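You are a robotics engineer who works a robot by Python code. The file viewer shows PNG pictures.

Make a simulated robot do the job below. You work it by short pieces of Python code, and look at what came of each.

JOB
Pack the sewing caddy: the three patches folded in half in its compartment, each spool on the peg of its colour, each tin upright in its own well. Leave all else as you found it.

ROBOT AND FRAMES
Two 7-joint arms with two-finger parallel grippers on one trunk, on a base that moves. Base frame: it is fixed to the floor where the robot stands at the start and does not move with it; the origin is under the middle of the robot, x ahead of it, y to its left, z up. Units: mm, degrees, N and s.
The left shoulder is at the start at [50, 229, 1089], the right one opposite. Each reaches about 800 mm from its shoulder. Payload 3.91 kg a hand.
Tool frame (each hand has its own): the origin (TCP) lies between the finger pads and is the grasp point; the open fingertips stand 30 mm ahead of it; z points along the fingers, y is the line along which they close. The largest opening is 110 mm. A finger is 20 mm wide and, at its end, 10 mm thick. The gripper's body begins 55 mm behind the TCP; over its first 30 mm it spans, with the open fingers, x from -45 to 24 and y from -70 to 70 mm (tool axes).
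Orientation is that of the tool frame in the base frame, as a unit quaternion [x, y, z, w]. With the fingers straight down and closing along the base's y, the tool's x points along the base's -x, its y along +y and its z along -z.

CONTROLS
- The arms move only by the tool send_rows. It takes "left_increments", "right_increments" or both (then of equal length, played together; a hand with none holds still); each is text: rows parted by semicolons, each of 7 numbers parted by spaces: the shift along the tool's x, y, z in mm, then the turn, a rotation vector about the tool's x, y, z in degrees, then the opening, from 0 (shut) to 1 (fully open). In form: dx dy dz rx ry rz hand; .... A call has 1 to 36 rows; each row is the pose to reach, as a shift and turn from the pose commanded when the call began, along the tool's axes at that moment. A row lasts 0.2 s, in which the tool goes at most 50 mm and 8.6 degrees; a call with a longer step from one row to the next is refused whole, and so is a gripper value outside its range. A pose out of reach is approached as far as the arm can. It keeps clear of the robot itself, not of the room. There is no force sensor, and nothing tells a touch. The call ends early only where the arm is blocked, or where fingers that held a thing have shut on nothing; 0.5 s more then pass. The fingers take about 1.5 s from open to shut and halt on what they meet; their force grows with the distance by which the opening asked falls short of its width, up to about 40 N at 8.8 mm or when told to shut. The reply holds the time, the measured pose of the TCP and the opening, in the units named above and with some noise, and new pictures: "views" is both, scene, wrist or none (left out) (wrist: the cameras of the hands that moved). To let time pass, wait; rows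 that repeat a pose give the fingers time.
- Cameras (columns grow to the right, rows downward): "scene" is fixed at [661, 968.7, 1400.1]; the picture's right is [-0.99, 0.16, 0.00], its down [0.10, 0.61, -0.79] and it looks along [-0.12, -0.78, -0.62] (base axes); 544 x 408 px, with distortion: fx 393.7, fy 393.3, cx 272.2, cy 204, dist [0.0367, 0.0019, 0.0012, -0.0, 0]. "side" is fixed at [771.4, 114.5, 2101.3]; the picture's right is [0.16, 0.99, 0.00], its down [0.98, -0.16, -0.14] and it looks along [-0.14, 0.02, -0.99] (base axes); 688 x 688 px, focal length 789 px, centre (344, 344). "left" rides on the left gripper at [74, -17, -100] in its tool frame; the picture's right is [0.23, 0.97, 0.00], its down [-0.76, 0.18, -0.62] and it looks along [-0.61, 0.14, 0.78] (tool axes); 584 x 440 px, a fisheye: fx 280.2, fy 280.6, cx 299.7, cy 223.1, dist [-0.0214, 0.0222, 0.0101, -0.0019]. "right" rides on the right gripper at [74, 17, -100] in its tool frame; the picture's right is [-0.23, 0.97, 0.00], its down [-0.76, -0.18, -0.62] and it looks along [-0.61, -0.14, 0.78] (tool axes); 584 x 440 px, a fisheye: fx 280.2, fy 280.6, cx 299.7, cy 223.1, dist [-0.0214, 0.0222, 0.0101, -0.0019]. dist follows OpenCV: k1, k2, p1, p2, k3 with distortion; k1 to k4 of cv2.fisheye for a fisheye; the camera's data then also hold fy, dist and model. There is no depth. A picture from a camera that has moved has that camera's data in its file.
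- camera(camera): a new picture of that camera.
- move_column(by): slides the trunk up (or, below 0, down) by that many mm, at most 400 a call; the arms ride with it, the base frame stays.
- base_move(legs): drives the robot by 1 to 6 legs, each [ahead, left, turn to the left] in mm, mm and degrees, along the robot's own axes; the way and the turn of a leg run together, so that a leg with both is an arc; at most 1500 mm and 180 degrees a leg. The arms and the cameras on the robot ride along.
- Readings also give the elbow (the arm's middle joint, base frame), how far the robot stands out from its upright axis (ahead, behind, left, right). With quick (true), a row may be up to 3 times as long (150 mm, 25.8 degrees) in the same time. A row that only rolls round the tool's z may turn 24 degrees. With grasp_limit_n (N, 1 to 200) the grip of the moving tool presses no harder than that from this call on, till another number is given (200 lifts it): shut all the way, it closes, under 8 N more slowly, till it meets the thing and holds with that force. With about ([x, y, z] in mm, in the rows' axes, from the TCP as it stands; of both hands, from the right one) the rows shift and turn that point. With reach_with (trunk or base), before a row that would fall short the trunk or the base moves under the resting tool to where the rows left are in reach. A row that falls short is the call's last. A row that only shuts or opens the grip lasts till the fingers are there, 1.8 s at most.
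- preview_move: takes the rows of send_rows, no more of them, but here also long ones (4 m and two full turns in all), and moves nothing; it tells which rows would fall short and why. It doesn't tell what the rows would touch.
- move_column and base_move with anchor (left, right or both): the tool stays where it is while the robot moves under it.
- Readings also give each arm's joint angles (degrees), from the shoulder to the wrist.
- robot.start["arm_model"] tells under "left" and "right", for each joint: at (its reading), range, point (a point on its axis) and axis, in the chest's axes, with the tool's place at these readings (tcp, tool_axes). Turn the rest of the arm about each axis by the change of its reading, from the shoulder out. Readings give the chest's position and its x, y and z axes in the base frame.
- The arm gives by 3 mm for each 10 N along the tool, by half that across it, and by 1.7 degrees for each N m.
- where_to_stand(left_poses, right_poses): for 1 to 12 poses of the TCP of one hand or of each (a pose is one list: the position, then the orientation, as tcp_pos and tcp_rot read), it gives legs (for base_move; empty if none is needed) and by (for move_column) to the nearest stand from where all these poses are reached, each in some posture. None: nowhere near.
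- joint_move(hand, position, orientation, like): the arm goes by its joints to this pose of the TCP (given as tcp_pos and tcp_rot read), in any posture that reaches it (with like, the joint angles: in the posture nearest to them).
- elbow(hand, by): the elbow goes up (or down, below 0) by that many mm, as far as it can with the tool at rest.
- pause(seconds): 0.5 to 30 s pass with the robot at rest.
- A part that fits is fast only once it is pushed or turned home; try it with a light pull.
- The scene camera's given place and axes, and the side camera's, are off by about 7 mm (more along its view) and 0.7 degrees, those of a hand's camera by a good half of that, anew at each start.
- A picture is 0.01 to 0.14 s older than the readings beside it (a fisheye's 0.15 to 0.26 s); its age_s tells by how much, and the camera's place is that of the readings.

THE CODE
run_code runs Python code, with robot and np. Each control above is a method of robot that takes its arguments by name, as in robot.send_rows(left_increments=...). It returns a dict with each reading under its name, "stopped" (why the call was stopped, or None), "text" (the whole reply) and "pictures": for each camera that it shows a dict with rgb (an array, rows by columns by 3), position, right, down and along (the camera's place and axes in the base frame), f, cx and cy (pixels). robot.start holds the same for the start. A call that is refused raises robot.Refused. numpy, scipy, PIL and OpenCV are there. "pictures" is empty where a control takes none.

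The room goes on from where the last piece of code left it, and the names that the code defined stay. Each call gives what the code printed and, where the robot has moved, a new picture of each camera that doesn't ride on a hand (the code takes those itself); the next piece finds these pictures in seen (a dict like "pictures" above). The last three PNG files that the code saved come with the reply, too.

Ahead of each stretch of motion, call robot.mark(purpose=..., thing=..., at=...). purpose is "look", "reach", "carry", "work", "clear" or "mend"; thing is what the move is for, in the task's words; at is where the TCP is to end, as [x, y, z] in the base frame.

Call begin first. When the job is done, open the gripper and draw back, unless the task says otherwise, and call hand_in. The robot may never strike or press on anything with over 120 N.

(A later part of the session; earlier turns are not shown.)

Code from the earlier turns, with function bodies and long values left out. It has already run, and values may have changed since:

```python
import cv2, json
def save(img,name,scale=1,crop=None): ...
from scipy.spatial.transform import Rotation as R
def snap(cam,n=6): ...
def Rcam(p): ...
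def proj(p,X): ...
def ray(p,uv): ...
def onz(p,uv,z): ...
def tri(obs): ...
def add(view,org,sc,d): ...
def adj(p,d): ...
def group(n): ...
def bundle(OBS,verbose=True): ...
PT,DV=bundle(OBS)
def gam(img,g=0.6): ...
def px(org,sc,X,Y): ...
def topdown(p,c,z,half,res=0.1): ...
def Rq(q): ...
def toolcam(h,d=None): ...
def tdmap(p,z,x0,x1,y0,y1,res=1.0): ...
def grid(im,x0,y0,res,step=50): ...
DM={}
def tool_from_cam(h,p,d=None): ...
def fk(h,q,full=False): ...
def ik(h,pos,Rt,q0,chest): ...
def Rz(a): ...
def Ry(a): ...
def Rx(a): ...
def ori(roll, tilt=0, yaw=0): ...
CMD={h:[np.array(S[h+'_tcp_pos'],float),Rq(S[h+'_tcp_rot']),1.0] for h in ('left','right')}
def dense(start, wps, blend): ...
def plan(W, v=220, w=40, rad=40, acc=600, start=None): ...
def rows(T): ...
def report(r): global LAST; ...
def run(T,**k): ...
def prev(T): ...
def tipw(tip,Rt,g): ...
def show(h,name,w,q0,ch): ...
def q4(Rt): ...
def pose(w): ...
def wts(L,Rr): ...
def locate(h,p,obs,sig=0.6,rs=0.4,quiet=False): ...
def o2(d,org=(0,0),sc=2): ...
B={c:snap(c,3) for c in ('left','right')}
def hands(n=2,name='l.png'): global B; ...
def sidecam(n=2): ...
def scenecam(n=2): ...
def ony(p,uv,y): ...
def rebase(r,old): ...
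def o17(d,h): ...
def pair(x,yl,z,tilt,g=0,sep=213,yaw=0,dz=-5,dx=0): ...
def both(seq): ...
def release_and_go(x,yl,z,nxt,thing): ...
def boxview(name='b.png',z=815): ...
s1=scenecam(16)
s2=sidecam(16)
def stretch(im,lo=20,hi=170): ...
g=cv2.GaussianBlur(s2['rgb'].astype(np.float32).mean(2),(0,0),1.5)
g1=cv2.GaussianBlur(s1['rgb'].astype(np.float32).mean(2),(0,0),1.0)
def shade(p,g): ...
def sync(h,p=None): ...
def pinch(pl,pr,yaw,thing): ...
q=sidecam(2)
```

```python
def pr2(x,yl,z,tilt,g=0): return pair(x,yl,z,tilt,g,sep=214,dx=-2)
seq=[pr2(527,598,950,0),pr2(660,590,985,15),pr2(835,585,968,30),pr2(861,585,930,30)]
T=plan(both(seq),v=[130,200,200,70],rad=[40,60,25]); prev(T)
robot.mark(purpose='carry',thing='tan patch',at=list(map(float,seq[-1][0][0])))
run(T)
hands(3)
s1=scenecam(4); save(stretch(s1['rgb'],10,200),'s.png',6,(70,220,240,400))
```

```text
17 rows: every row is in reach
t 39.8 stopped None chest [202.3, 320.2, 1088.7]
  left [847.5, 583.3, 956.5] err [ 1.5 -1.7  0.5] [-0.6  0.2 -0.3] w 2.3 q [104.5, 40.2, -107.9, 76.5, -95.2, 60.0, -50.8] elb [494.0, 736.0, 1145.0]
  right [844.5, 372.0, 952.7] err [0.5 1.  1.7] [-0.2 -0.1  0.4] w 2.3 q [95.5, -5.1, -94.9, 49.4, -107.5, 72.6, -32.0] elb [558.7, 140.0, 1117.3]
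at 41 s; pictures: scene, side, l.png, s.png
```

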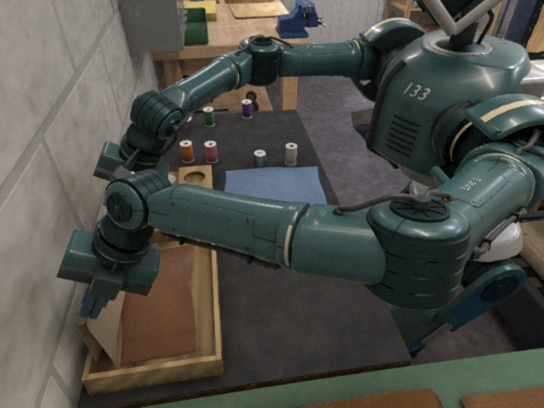

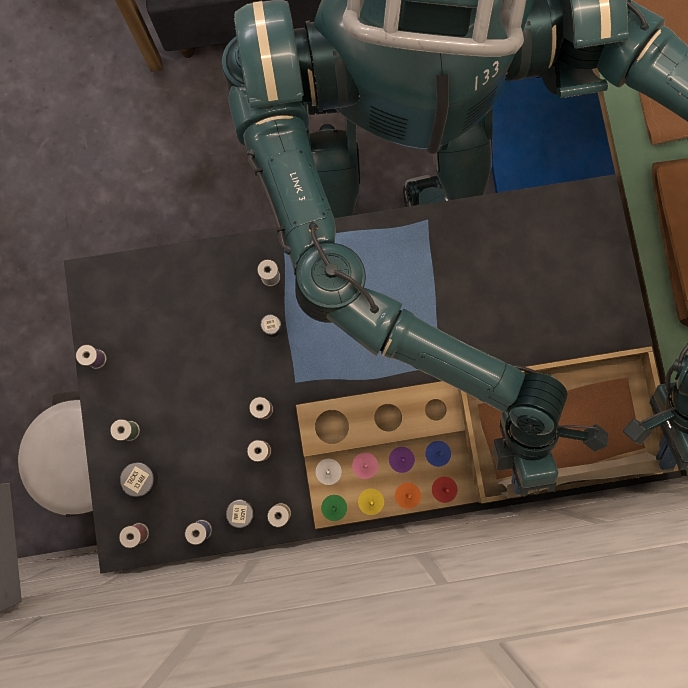

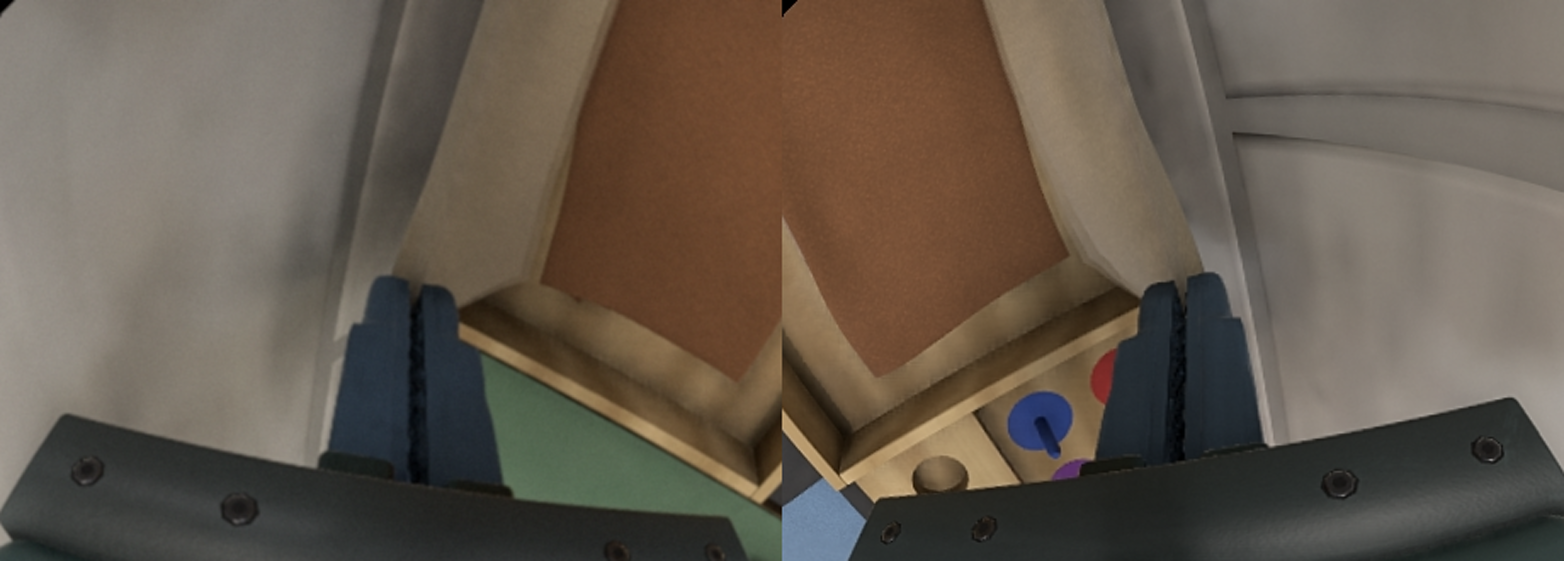

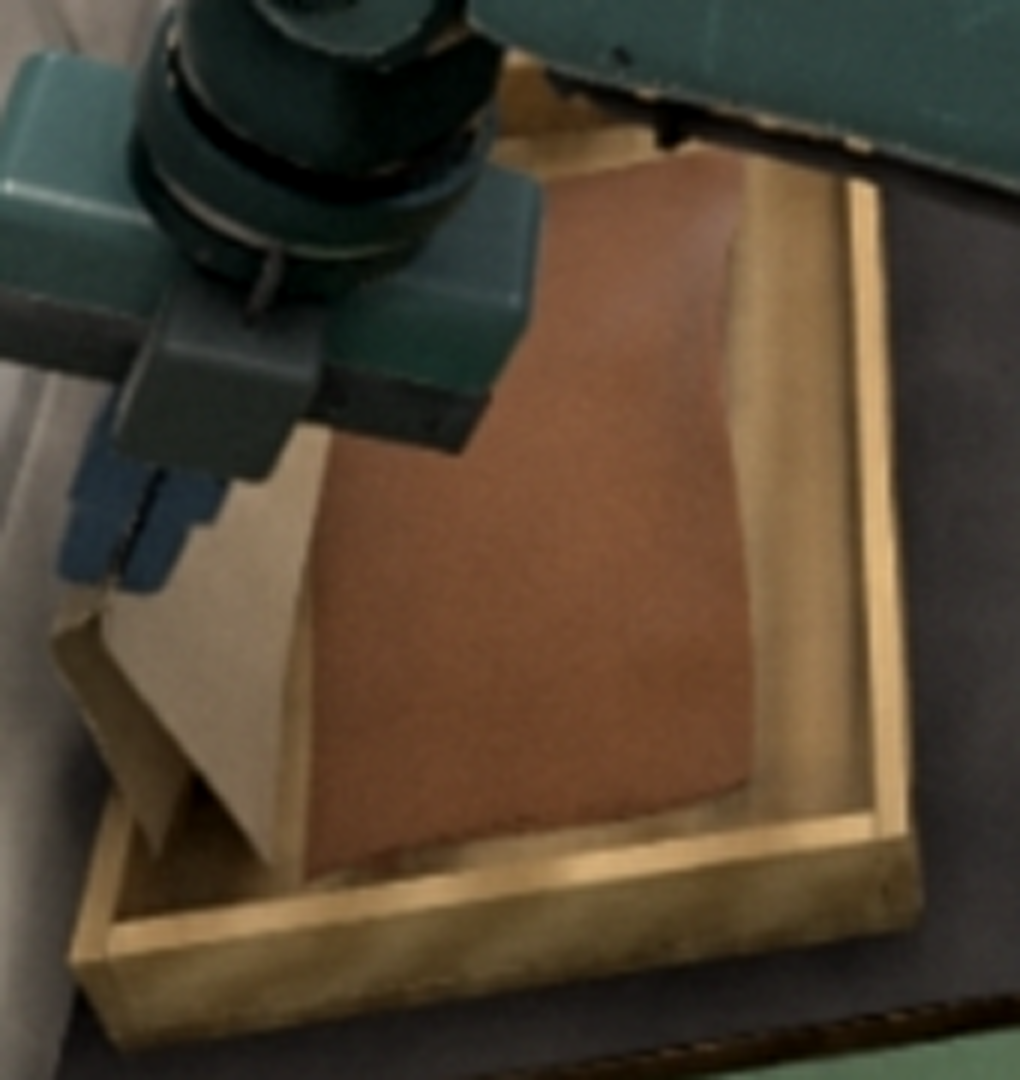

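```python
def mapcam(h,p,off,rot=None):
    q=adj(p,DM[h]); q['position']=q['position']+np.array(off); return q
ql,offL=locate('left',B['left'],o17({}, 'left')+[((841.8,604.9,809.6),px((60,0),1.7,541,283)),((726.2,598.5,816.9),px((60,0),1.7,736,380)),('bx_nl',px((60,0),1.7,764,503))],rs=0.2)
qr_,offR=locate('right',B['right'],o17(dict(d_blue=(1040,421),wS=(940,474),bx_nr=(841,485)),'right')+[((852.3,358.2,809.5),px((60,0),1.7,1069-782,256)),((729.2,349.9,811.9),px((60,0),1.7,876-782,377))],rs=0.2)
print('near hem',tri([(s1,px((70,220),6,272,870)),(ql,px((60,0),1.7,527,279))]), ony(s1,px((70,220),6,272,870),605))
print('far hem',ony(s1,px((70,220),6,157,857),603))
print('near hem right',ony(qr_,px((60,0),1.7,1082-782,252),356))
s1=scenecam(4); save(stretch(s1['rgb'],10,200),'s.png',10,(70,290,150,390)); hands(3)
```

```text
left told [847.2 584.2 956.2] map [845.7 586.  954.1] diff [-1.5  1.8 -2.1] rot [-0.03, 0.03, -0.14] res [-0.1 -0.4  2.   1.6 -1.5 -0.4]
right told [844.7 371.9 952.8] map [845.4 370.5 962.1] diff [ 0.7 -1.4  9.4] rot [-0.13, -0.01, -0.06] res [ 0.1  0.4  0.5  1.3 -2.  -0.3 -0.5 -0.1  1.3 -0.5]
near hem [848.5 604.  816.6] [[848.3 605.  818.2]]
far hem [[874.2 603.  828.8]]
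near hem right [[860.7 356.  807.1]]
at 41 s; pictures: s.png, l.png
```

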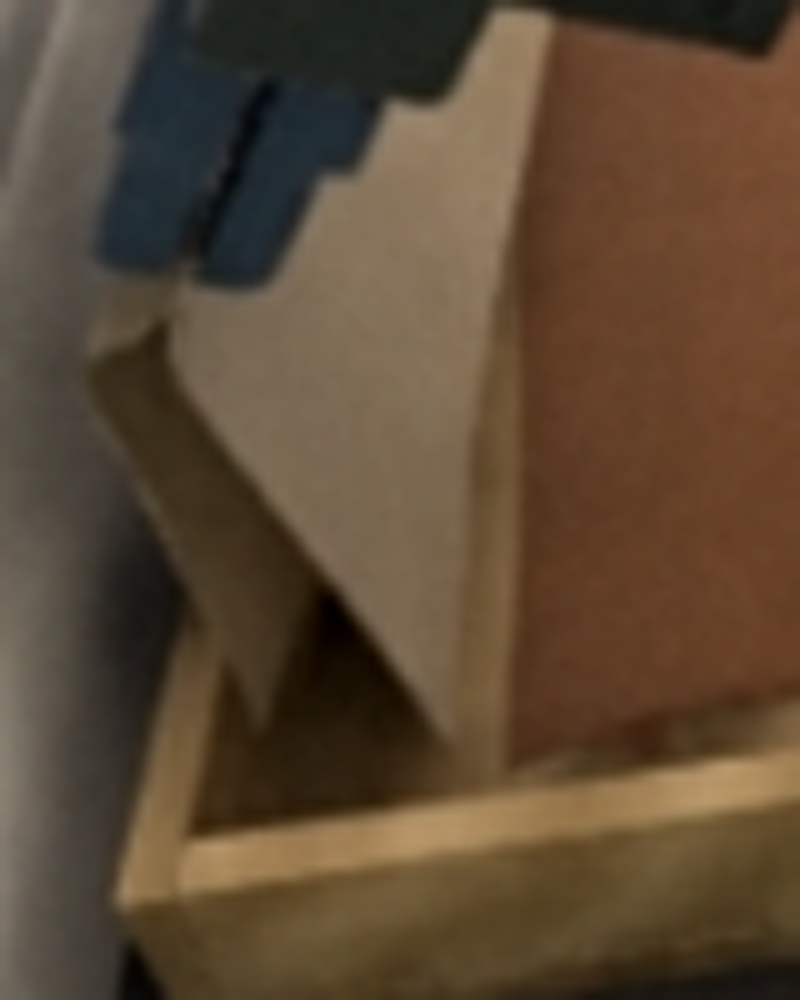

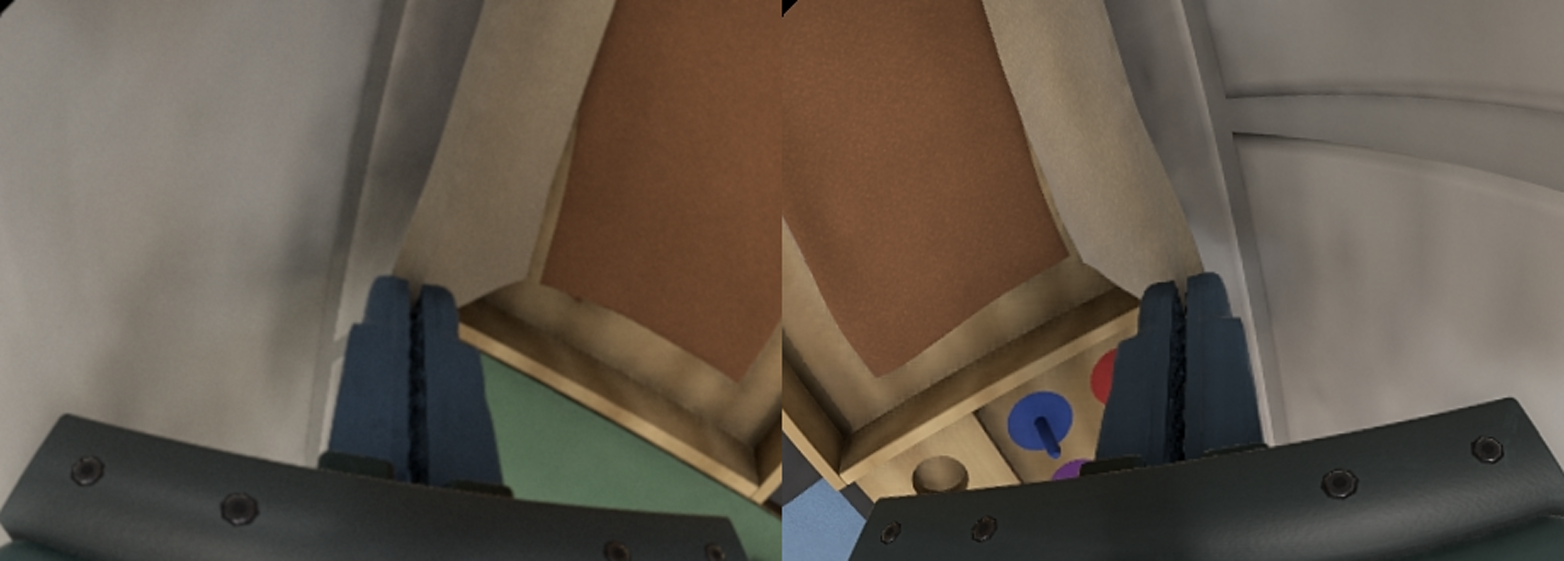

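```python
def pr3(x,yl,z,tilt,g=0): return pair(x,yl,z,tilt,g,sep=213,dx=-2,dz=-6.5)
seq=[pr3(867,586,929,34),pr3(869,586,926,36),pr3(854,586,923,35),pr3(832,586,920,33),pr3(810,586,914,31),pr3(792,586,903,30)]
T=both(seq); prev(T)
robot.mark(purpose='work',thing='tan patch',at=list(map(float,seq[-1][0][0])))
run({h:[list(w) for w in T[h]] for h in T})
hands(2)
s1=scenecam(3); save(stretch(s1['rgb'],10,200),'s.png',7,(70,250,220,395))
```

```text
6 rows: every row is in reach
t 42.2 stopped None chest [202.4, 320.2, 1088.7]
  left [776.9, 585.7, 928.9] err [-0.1 -0.3 -0.1] [-0.3  0.2 -0.1] w 2.3 q [106.6, 50.6, -111.8, 97.5, -104.0, 59.6, -37.8] elb [455.0, 778.0, 1141.9]
  right [774.6, 374.4, 922.8] err [-0.4  1.4  0.3] [-0.2 -0.1  0.3] w 2.3 q [95.4, 2.5, -97.9, 74.0, -112.0, 75.4, -14.1] elb [562.2, 98.2, 1114.9]
at 42 s; pictures: scene, side, l.png, s.png
```

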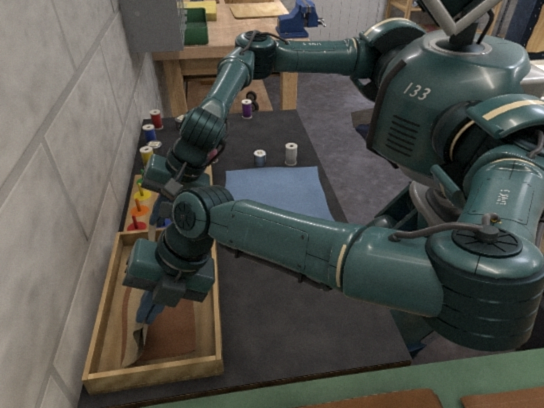

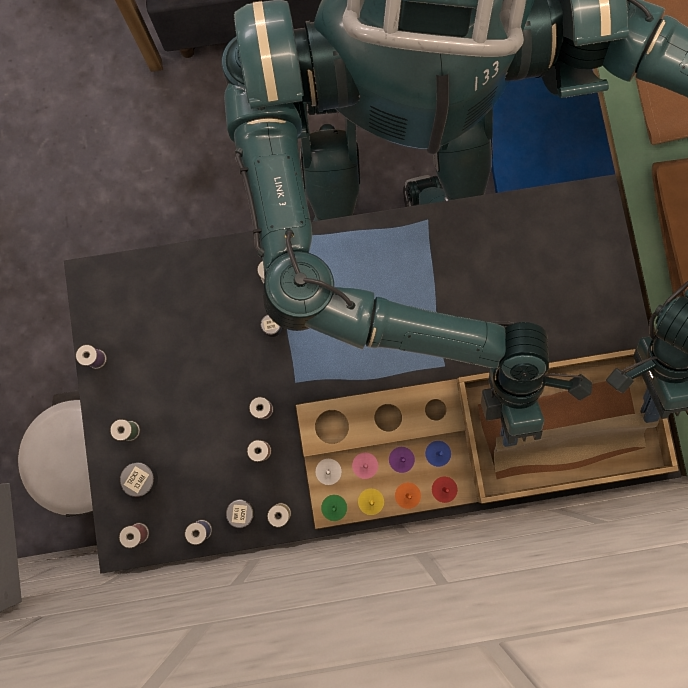

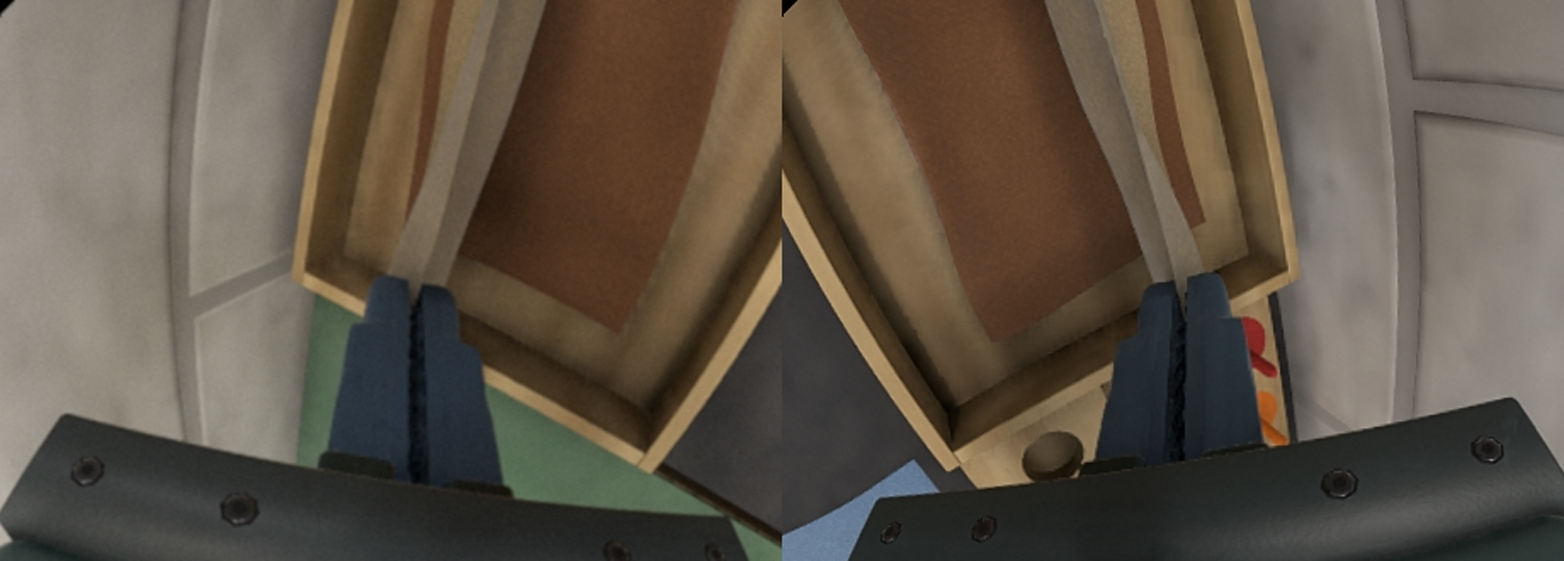

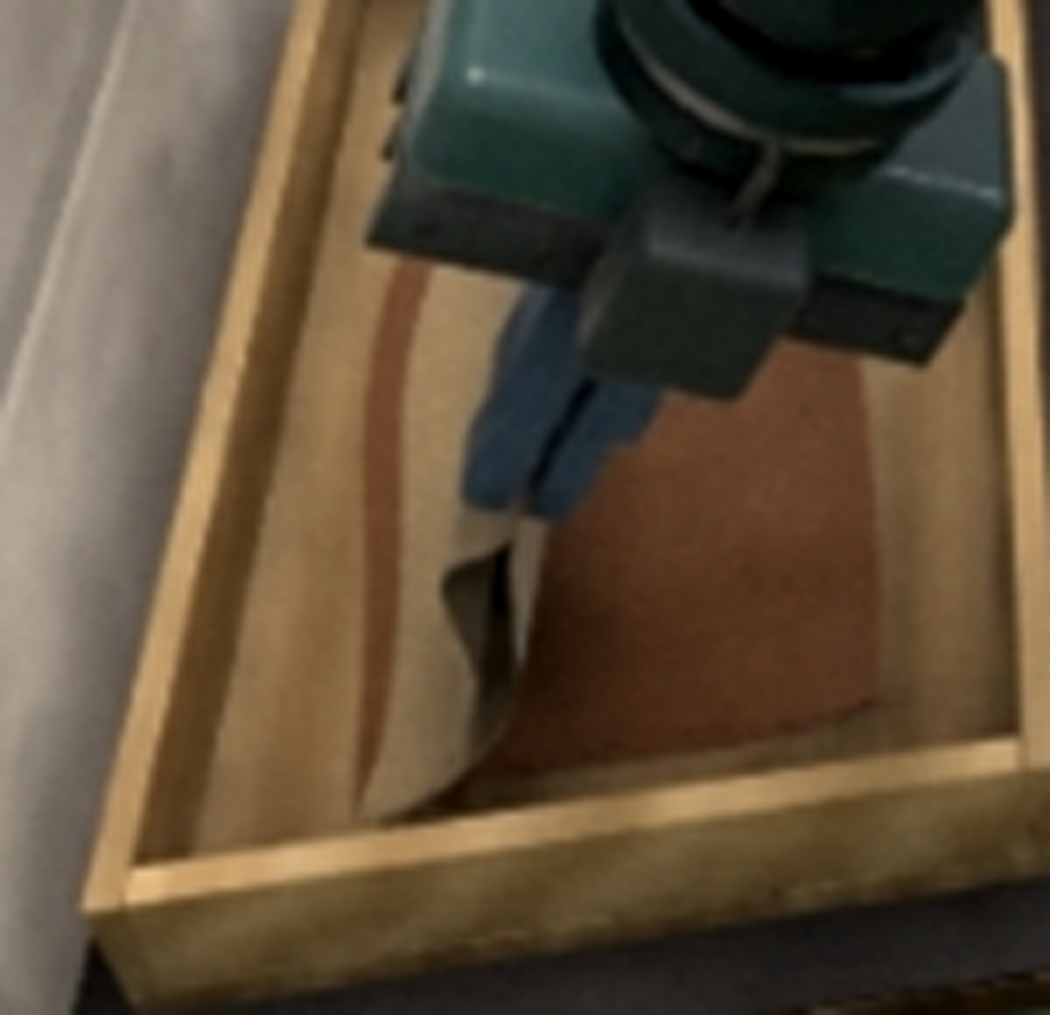

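```python
seq=[pr3(772,586,876,30),pr3(750,586,848,30),pr3(733,586,829,30)]
robot.mark(purpose='work',thing='tan patch',at=list(map(float,seq[-1][0][0])))
run(plan(both(seq),v=[90,90,70],rad=15))
s1=scenecam(2); save(stretch(s1['rgb'],10,200),'s.png',6,(70,230,240,395))
def release(pf,x,yl,z,thing):
    robot.mark(purpose='clear',thing=thing,at=[x-41,yl,z+72])
    T=both([pf(x-.5,yl,z+1.5,30,.08),pf(x-1,yl,z+3,30,.15),pf(x-1.5,yl,z+4,30,.19),pf(x-2.5,yl,z+6,30,.19)])
    st={h:list(T[h][-1]) for h in T}
    T2=plan(both([pf(x-24,yl,z+46,30,.19)]),v=110,start=st)
    run({h:[list(w) for w in T[h]]+T2[h] for h in T})
release(pr3,733,586,829,'tan patch')
c=np.mean([PT[k] for k in ('bl_nl','bl_nr','bl_fl','bl_fr')],0)
d=(PT['bl_nl']+PT['bl_fl']-PT['bl_nr']-PT['bl_fr'])/2; yaw=-np.degrees(np.arctan2(d[0],d[1])); print(c,yaw)
ex,ey=Rz(yaw)[:,0],Rz(yaw)[:,1]
BL=c+ex*1.5+ey*104.5; BR=c+ex*1.5-ey*110.5; print(BL,BR)
def hov(z,g): return tipw((BL[0]-.5,BL[1]+.5,z),ori(90,0,yaw),g),tipw((BR[0]-1.5,BR[1]+3,z-5),ori(-90,0,yaw),g)
nxt=[pair(660,540,905,20,.3),hov(900,.5),hov(862,.5)]
T=plan(both(nxt),v=200,rad=50); prev(T)
robot.mark(purpose='reach',thing='blue patch',at=list(map(float,nxt[-1][0][0])))
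run(T); hands(3); boxview(z=820)
```

```text
t 43.9 stopped None chest [202.3, 320.2, 1089.1]
  left [718.0, 584.9, 855.4] err [ 0.  -1.1  0.4] [-0.3  0.2 -0.2] w 2.3 q [101.3, 56.6, -117.1, 110.6, -118.7, 55.3, -24.5] elb [434.1, 799.0, 1115.9]
  right [715.8, 373.5, 848.7] err [-0.2  0.5  0.2] [-0.   0.   0.2] w 2.3 q [89.7, 4.7, -103.5, 87.1, -120.5, 74.6, 0.3] elb [564.0, 85.9, 1082.9]
t 45.8 stopped None chest [202.4, 320.3, 1089.1]
  left [694.2, 585.7, 900.8] err [ 0.2 -0.3 -0.2] [-0.3  0.2 -0.2] w 20.7 q [106.6, 61.1, -114.4, 117.4, -114.3, 61.8, -26.3] elb [412.1, 813.0, 1129.0]
  right [691.4, 373.7, 895.1] err [-0.6  0.7  0.6] [-0.   0.   0.2] w 21.1 q [94.3, 6.1, -100.0, 94.0, -116.8, 80.2, 2.4] elb [563.1, 78.9, 1108.9]
[524.8 193.2 800.4] -3.0706608500157233
[531.9 297.5 800.4] [520.4  82.8 800.4]
11 rows: every row is in reach
t 48.6 stopped None chest [202.3, 320.1, 1086.7]
  left [532.1, 297.3, 894.1] err [ 0.7 -0.7  2.1] [-0.3  0.3  0.1] w 55.9 q [104.4, 10.7, -103.6, 111.3, -80.1, 74.6, 4.3] elb [550.8, 588.9, 1159.1]
  right [519.8, 85.6, 887.8] err [ 0.9 -0.2  0.8] [-0.2 -0.2  0.2] w 56.0 q [95.6, 67.0, -98.2, 135.9, -91.0, 86.4, -18.1] elb [393.0, -185.9, 1097.1]
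at 49 s; pictures: scene, side, s.png, l.png, b.png
```

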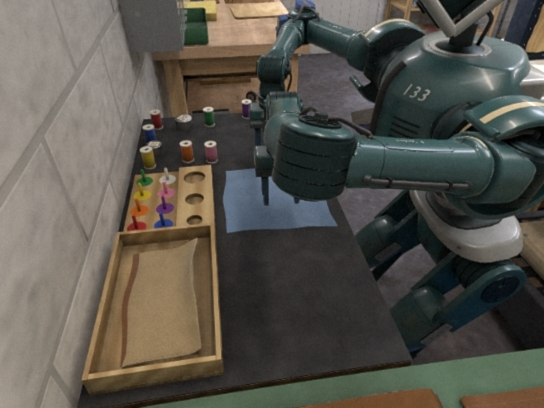

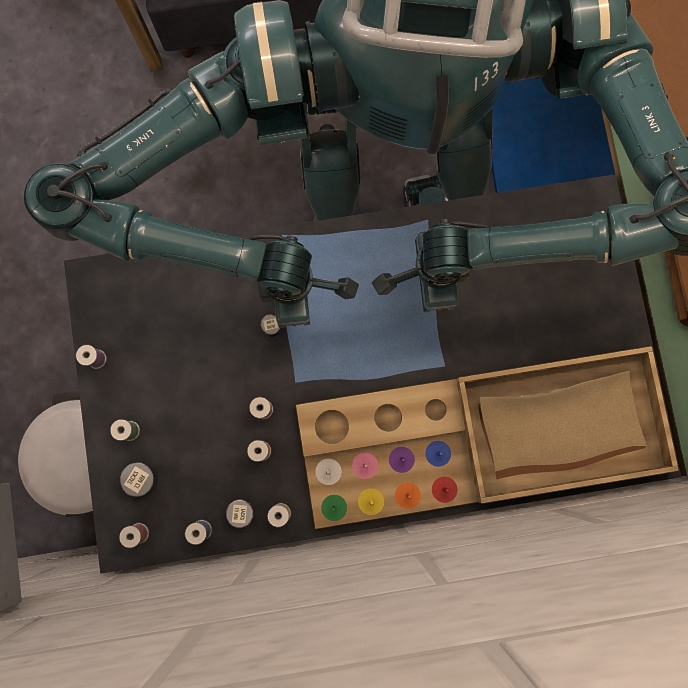

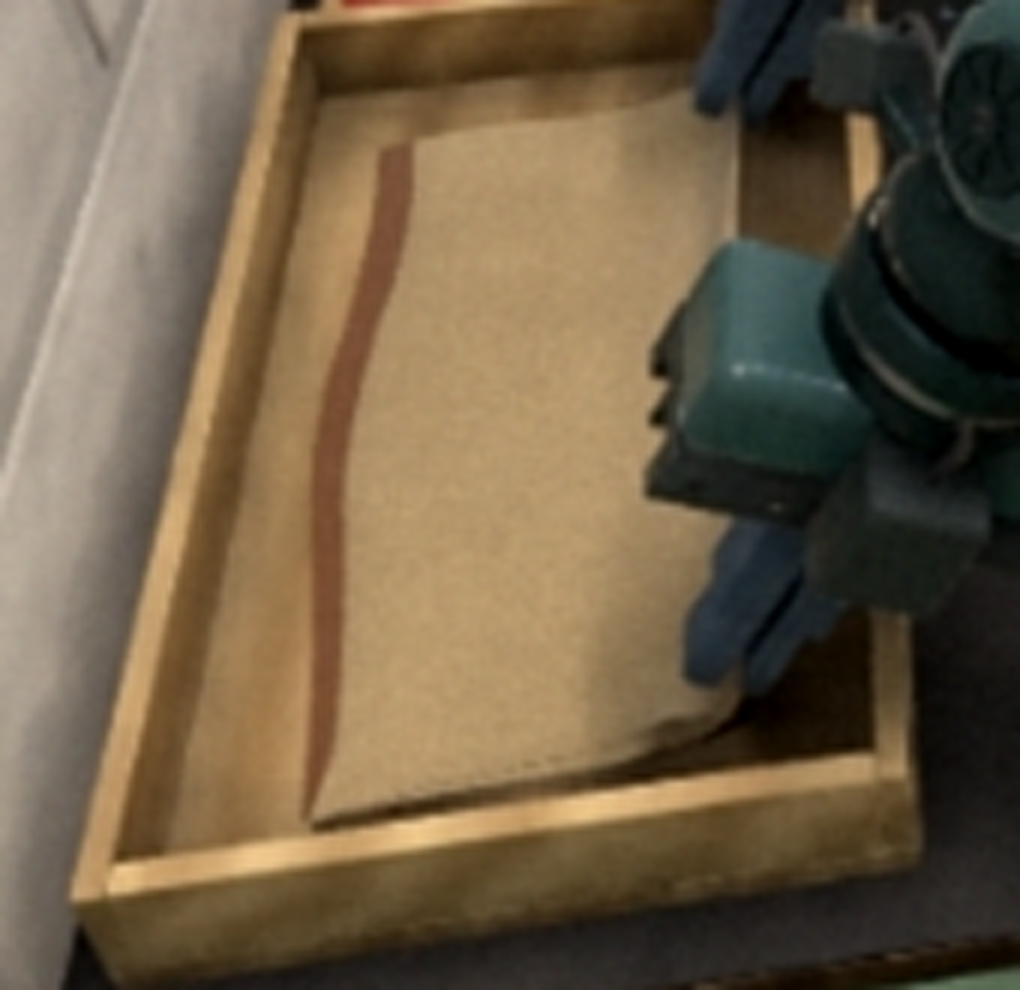

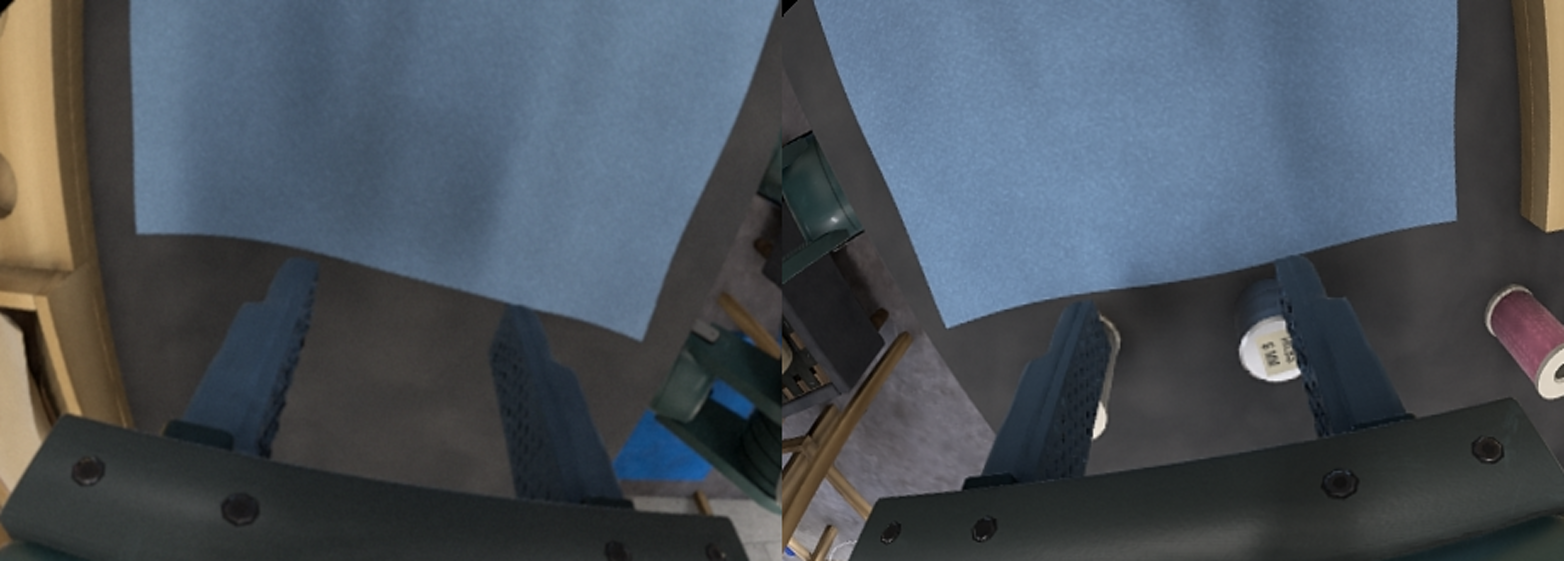

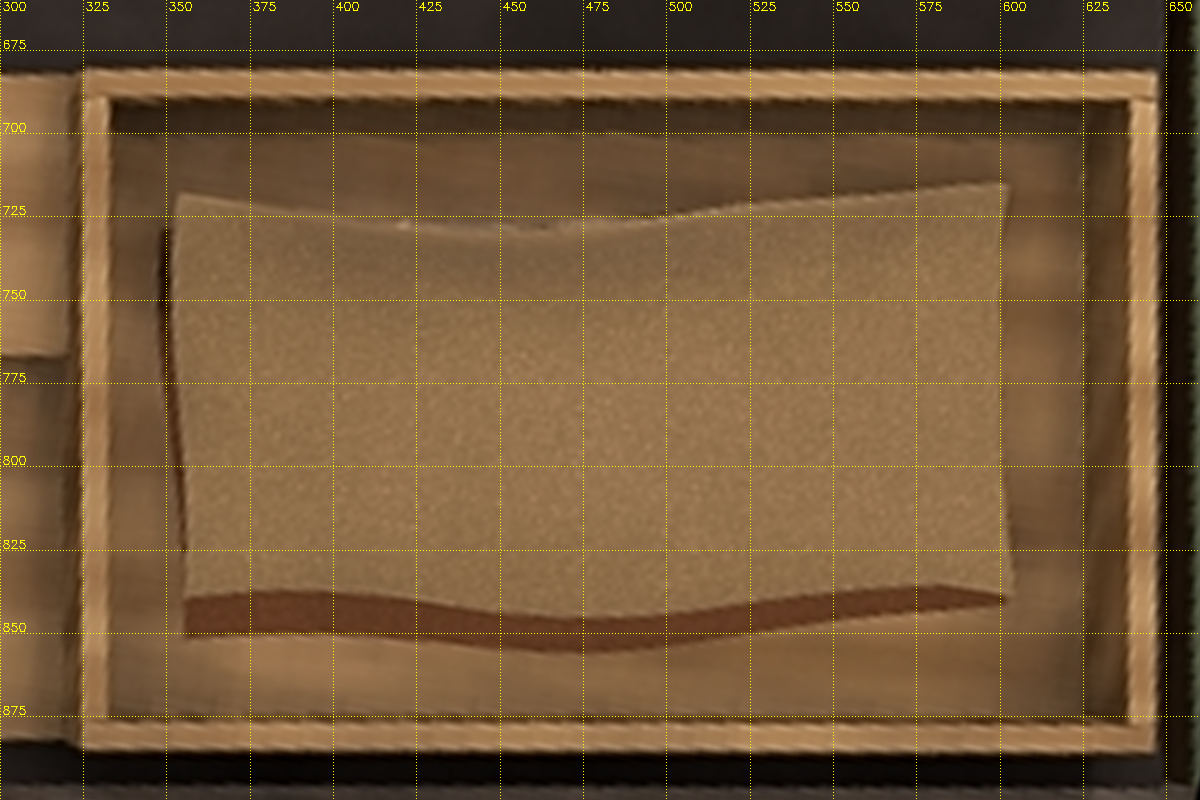

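```python
ql,offL=locate('left',B['left'],o17(dict(bl_fl=(136,234),bl_nl=(642,341)),'left'),rs=0.2)
qr_,offR=locate('right',B['right'],o17(dict(bl_nr=(947,328),bl_fr=(1457,220),blk_nr=(1547,232)),'right'),rs=0.2)
sync('left'); sync('right')
s1=scenecam(6); s2=sidecam(4); save(stretch(s1['rgb'],10,200),'s.png',7,(95,225,235,385))
save(grid(tdmap(qr_,800.4,380,680,0,200,0.4),380,0,0.4,20),'b.png')
```

```text
left told [531.9 298.1 893.9] map [533.9 295.5 894.5] diff [ 1.9 -2.6  0.5] rot [-0.0, 0.05, -0.11] res [ 0.  -0.2 -0.1  0.2]
right told [520.2  85.5 888.1] map [522.2  82.2 891.8] diff [ 2.  -3.3  3.7] rot [-0.04, -0.21, -0.41] res [-0.2 -0.3  0.8 -0.  -0.6  0.3]
sync left [0.5 0.1 1.9] [-0.25, 0.23, 0.06]
sync right [ 1.3 -0.2  1.1] [-0.13, -0.22, 0.17]
at 49 s; pictures: s.png, b.png
```

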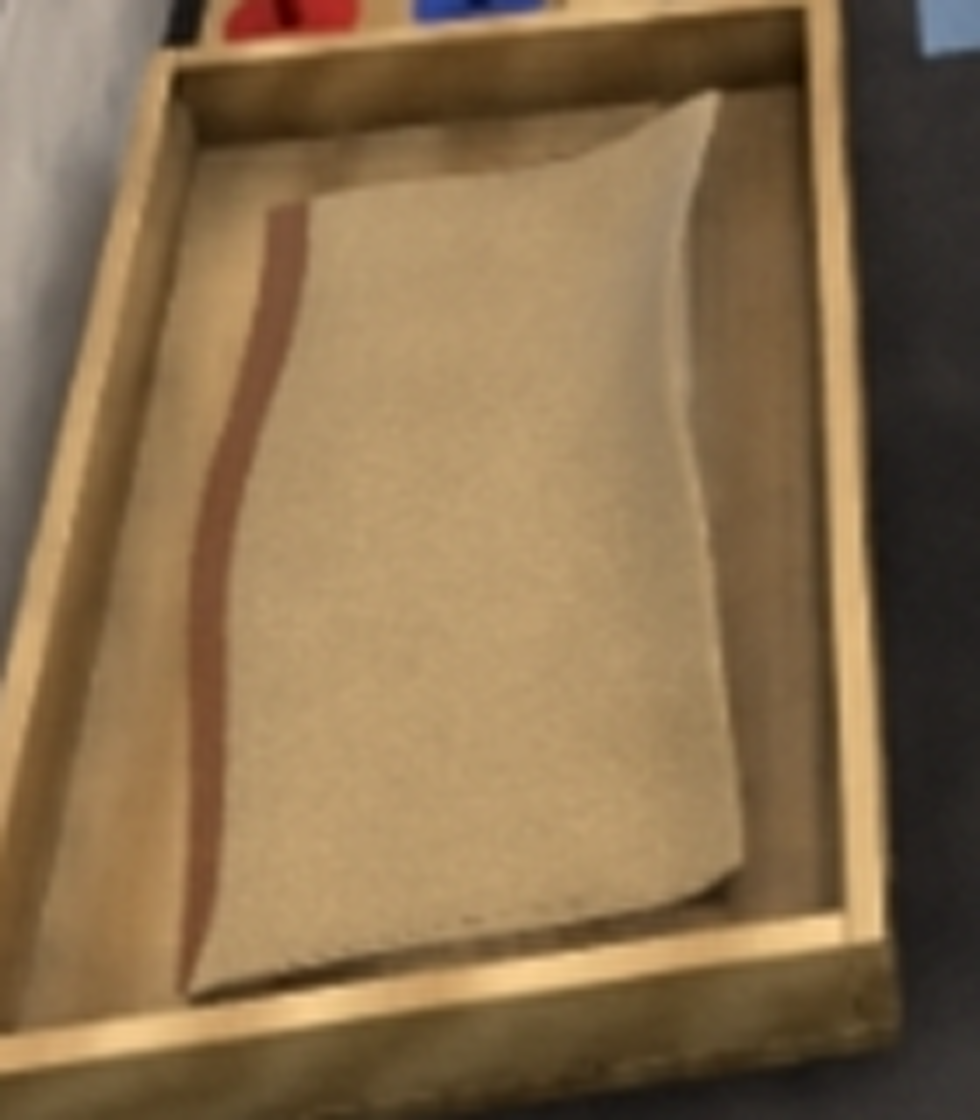

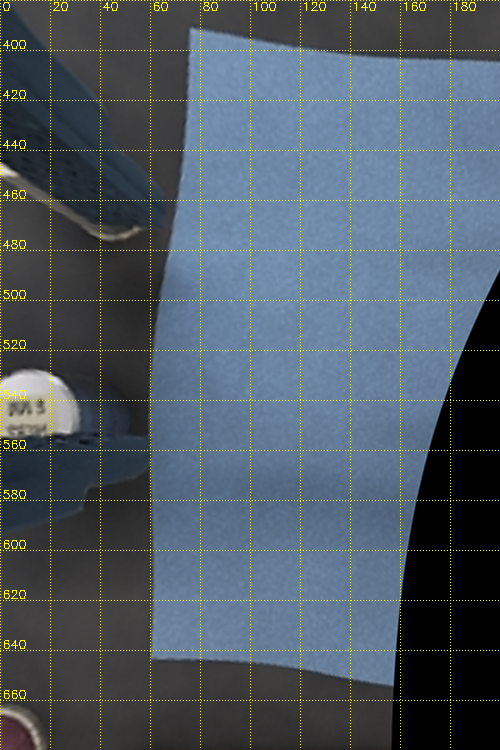

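```python
for n,a,b in [('fold right',(717.5,353),(718,90)),('fold left',(715,602),(742,863)),('hem right',(840,355),(310,198)),('hem left',(840,604),(190,992))]:
    print(n,tri([(s2,proj(s2,[a[0],a[1],820])[0]),(s1,px((95,225),7,*b))]))
pinch((530,300,802),(518.4,86,798.5),yaw,'blue patch')
hands()
q=sidecam(2); save(grid(tdmap(q,800.4,380,680,30,350,0.4),380,30,0.4,20),'b.png')
```

```text
fold right [718.6 350.8 832.1]
fold left [715.8 601.  822.9]
hem right [840.3 356.5 811.6]
hem left [839.8 606.5 812.9]
t 57.6 stopped None chest [202.1, 320.4, 1086.7]
  left [530.3, 299.5, 832.5] err [ 0.3 -0.5  0.5] [-0.2  0.1  0.1] w 0.4 q [98.3, 9.2, -109.7, 110.6, -88.4, 69.8, 6.5] elb [558.0, 581.1, 1125.1]
  right [518.5, 86.8, 829.7] err [0.1 0.8 1.2] [ 0.3 -0.2  0.1] w 2.9 q [87.1, 66.2, -102.4, 134.4, -101.6, 79.8, -17.5] elb [396.9, -183.9, 1075.0]
at 58 s; pictures: scene, side, l.png, b.png
```

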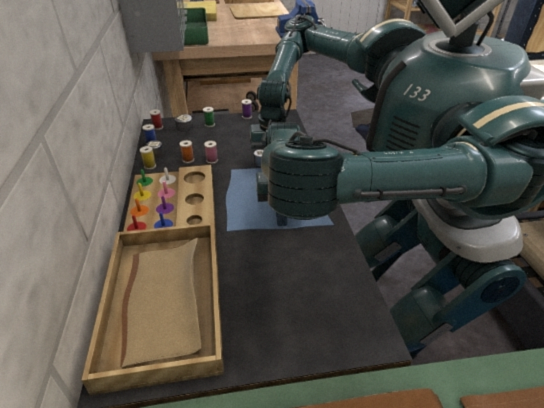

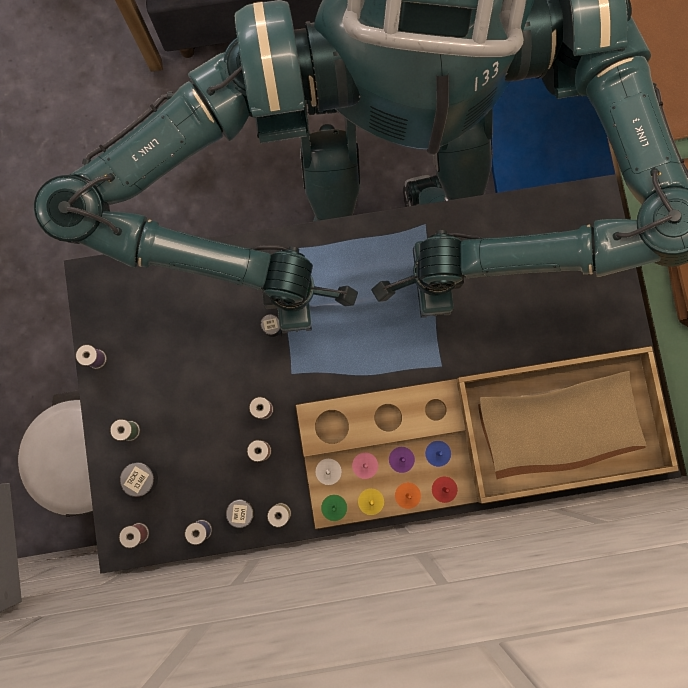

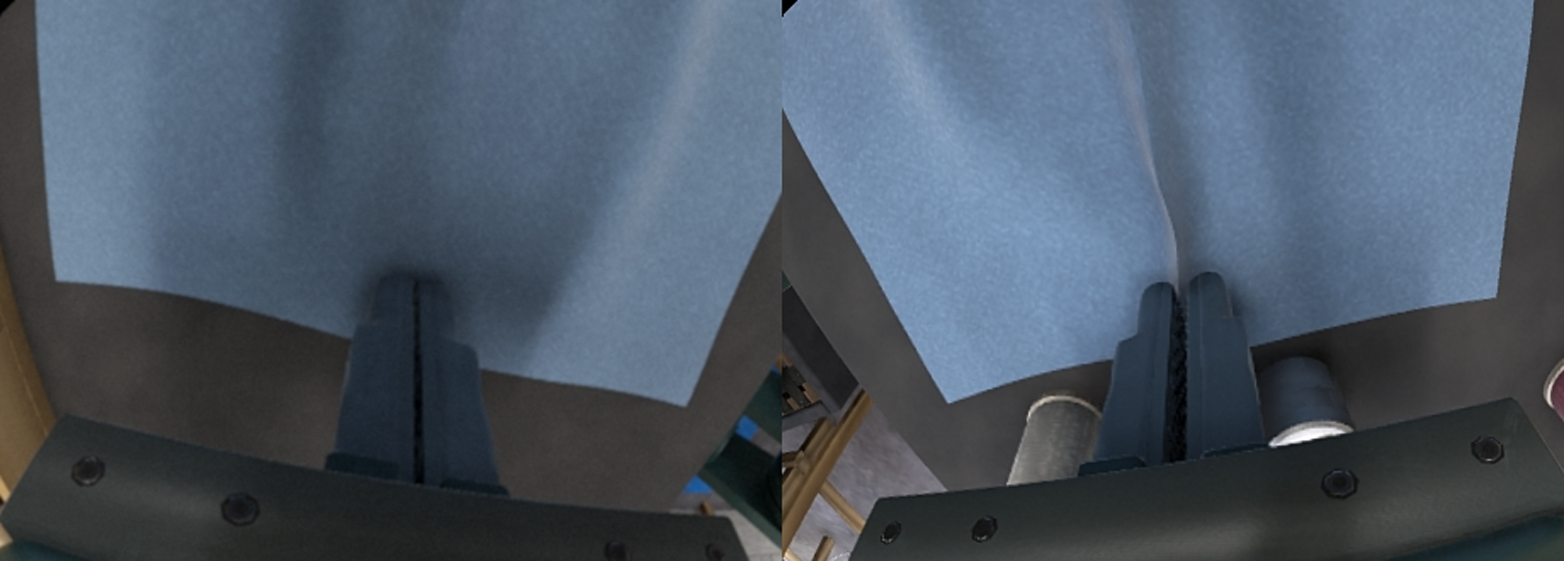

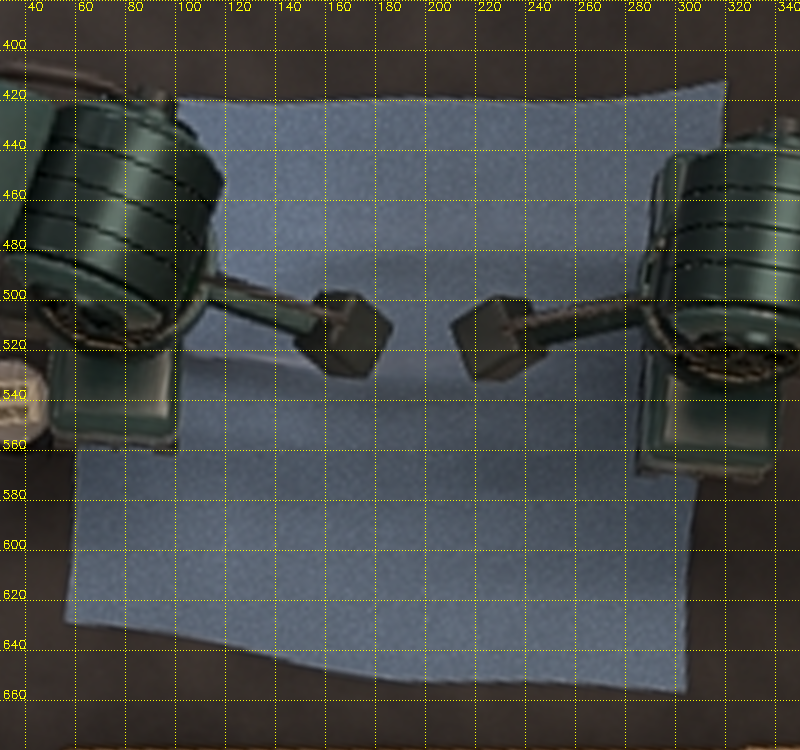

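```python
Rl=ori(90,0,yaw)
robot.mark(purpose='mend',thing='blue patch',at=[530,296.5,828.5])
T={'left':[list(tipw(p,Rl,g)) for p,g in [((530,300,809),0.02),((530,299,813),.14),((530,298,814),.28),((530,297,814),.42),((530,296.5,813),.5),((530,296.5,808),.5),((530,296.5,802),.5),((530,296.5,798.3),.5),((530,296.5,798.3),.49)]+[((530,296.5,798.3),g) for g in (.42,.34,.26,.18,.1,0,0)]]}
run(T)
hands()
q=sidecam(2); save(grid(tdmap(q,800.4,380,680,30,350,0.4),380,30,0.4,20),'b.png')
```

```text
t 66.8 stopped None chest [201.9, 320.3, 1089.5]
  left [531.3, 295.6, 832.5] err [ 1.3 -0.9  4.2] [ 0.1 -0.6 -0.2] w 3.2 q [98.4, 8.0, -110.3, 109.9, -88.9, 69.5, 6.8] elb [558.9, 575.2, 1128.0]
  right [518.5, 86.7, 829.7] err [0.1 0.7 1.2] [ 0.3 -0.3  0.1] w 2.7 q [86.7, 66.1, -102.7, 134.2, -102.2, 79.4, -17.5] elb [396.9, -184.0, 1077.0]
at 67 s; pictures: scene, side, l.png, b.png
```

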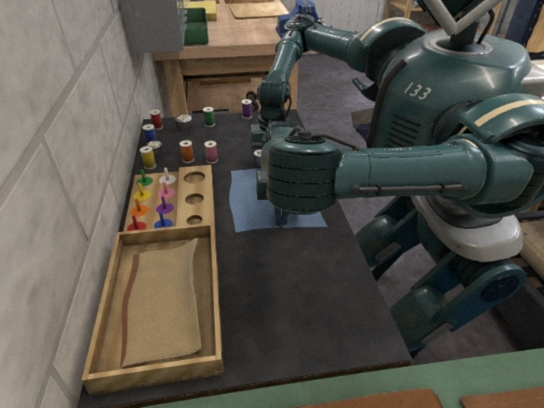

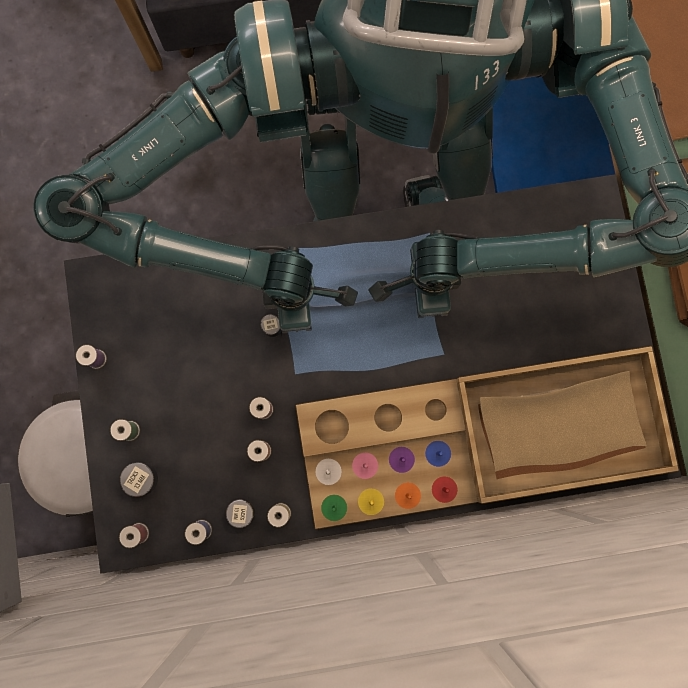

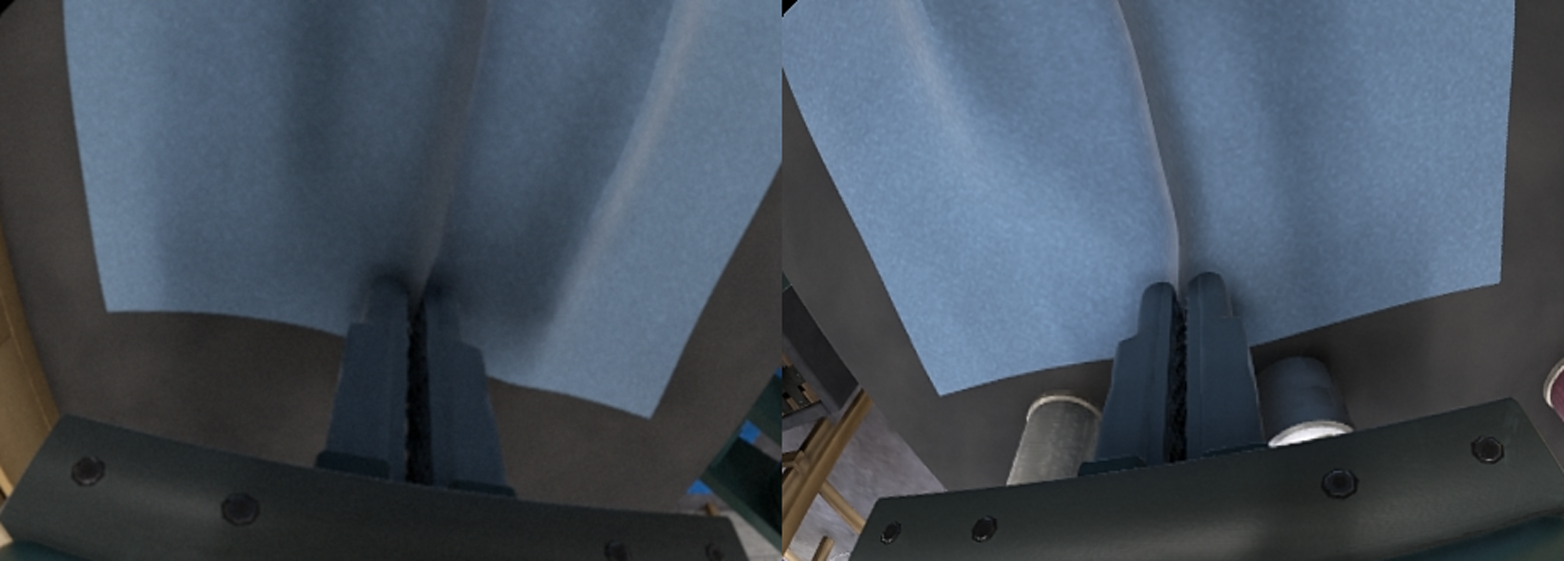

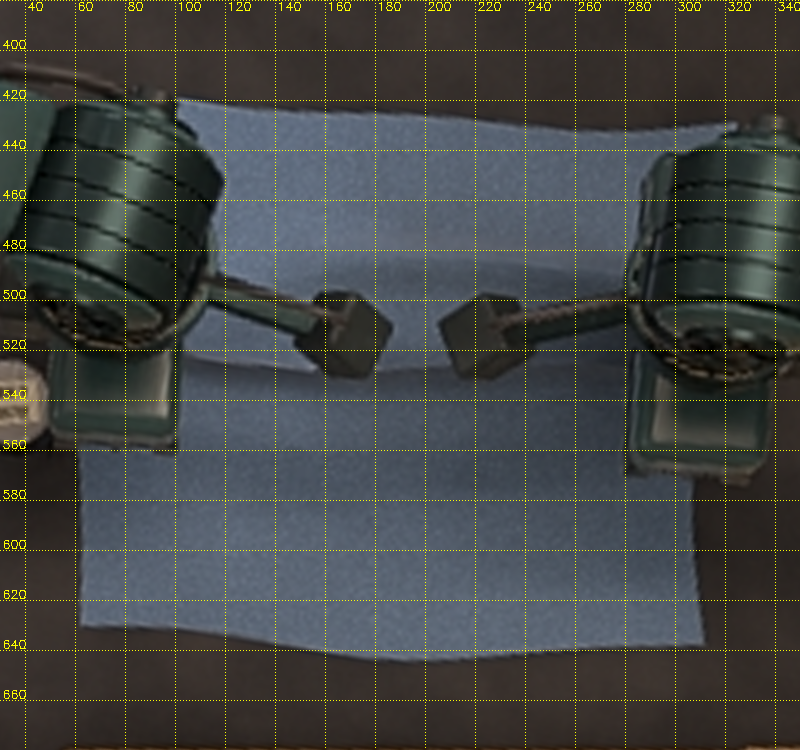

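```python
def pr4(x,yl,z,tilt,g=0): return pair(x,yl,z,tilt,g,sep=209.5,dx=-2,dz=-6)
up=(tipw((530,296.5,955),ori(90,0,yaw),0),tipw((518.4,86,952),ori(-90,0,yaw),0))
seq=[up,pr4(640,470,990,12),pr4(760,583,985,25),pr4(838,584,966,30),pr4(863,584,930,32)]
T=plan(both(seq),v=[130,210,210,170,70],rad=[35,70,50,25]); prev(T)
robot.mark(purpose='carry',thing='blue patch',at=list(map(float,seq[-1][0][0])))
run(T)
hands(3)
s1=scenecam(3); save(stretch(s1['rgb'],10,200),'s.png',6,(70,220,240,400))
```

```text
20 rows: every row is in reach
t 71.3 stopped None chest [202.2, 320.2, 1088.0]
  left [847.2, 583.1, 955.4] err [ 0.1 -0.9 -0. ] [-0.3  0.2 -0.2] w 2.5 q [101.0, 41.8, -102.3, 78.6, -101.1, 61.3, -48.9] elb [490.9, 742.0, 1129.9]
  right [844.8, 375.1, 947.6] err [-0.3  0.6 -1.8] [0.  0.2 0.2] w 2.5 q [96.7, -5.1, -98.8, 50.8, -106.3, 69.8, -29.3] elb [558.1, 139.9, 1121.0]
at 72 s; pictures: scene, side, l.png, s.png
```

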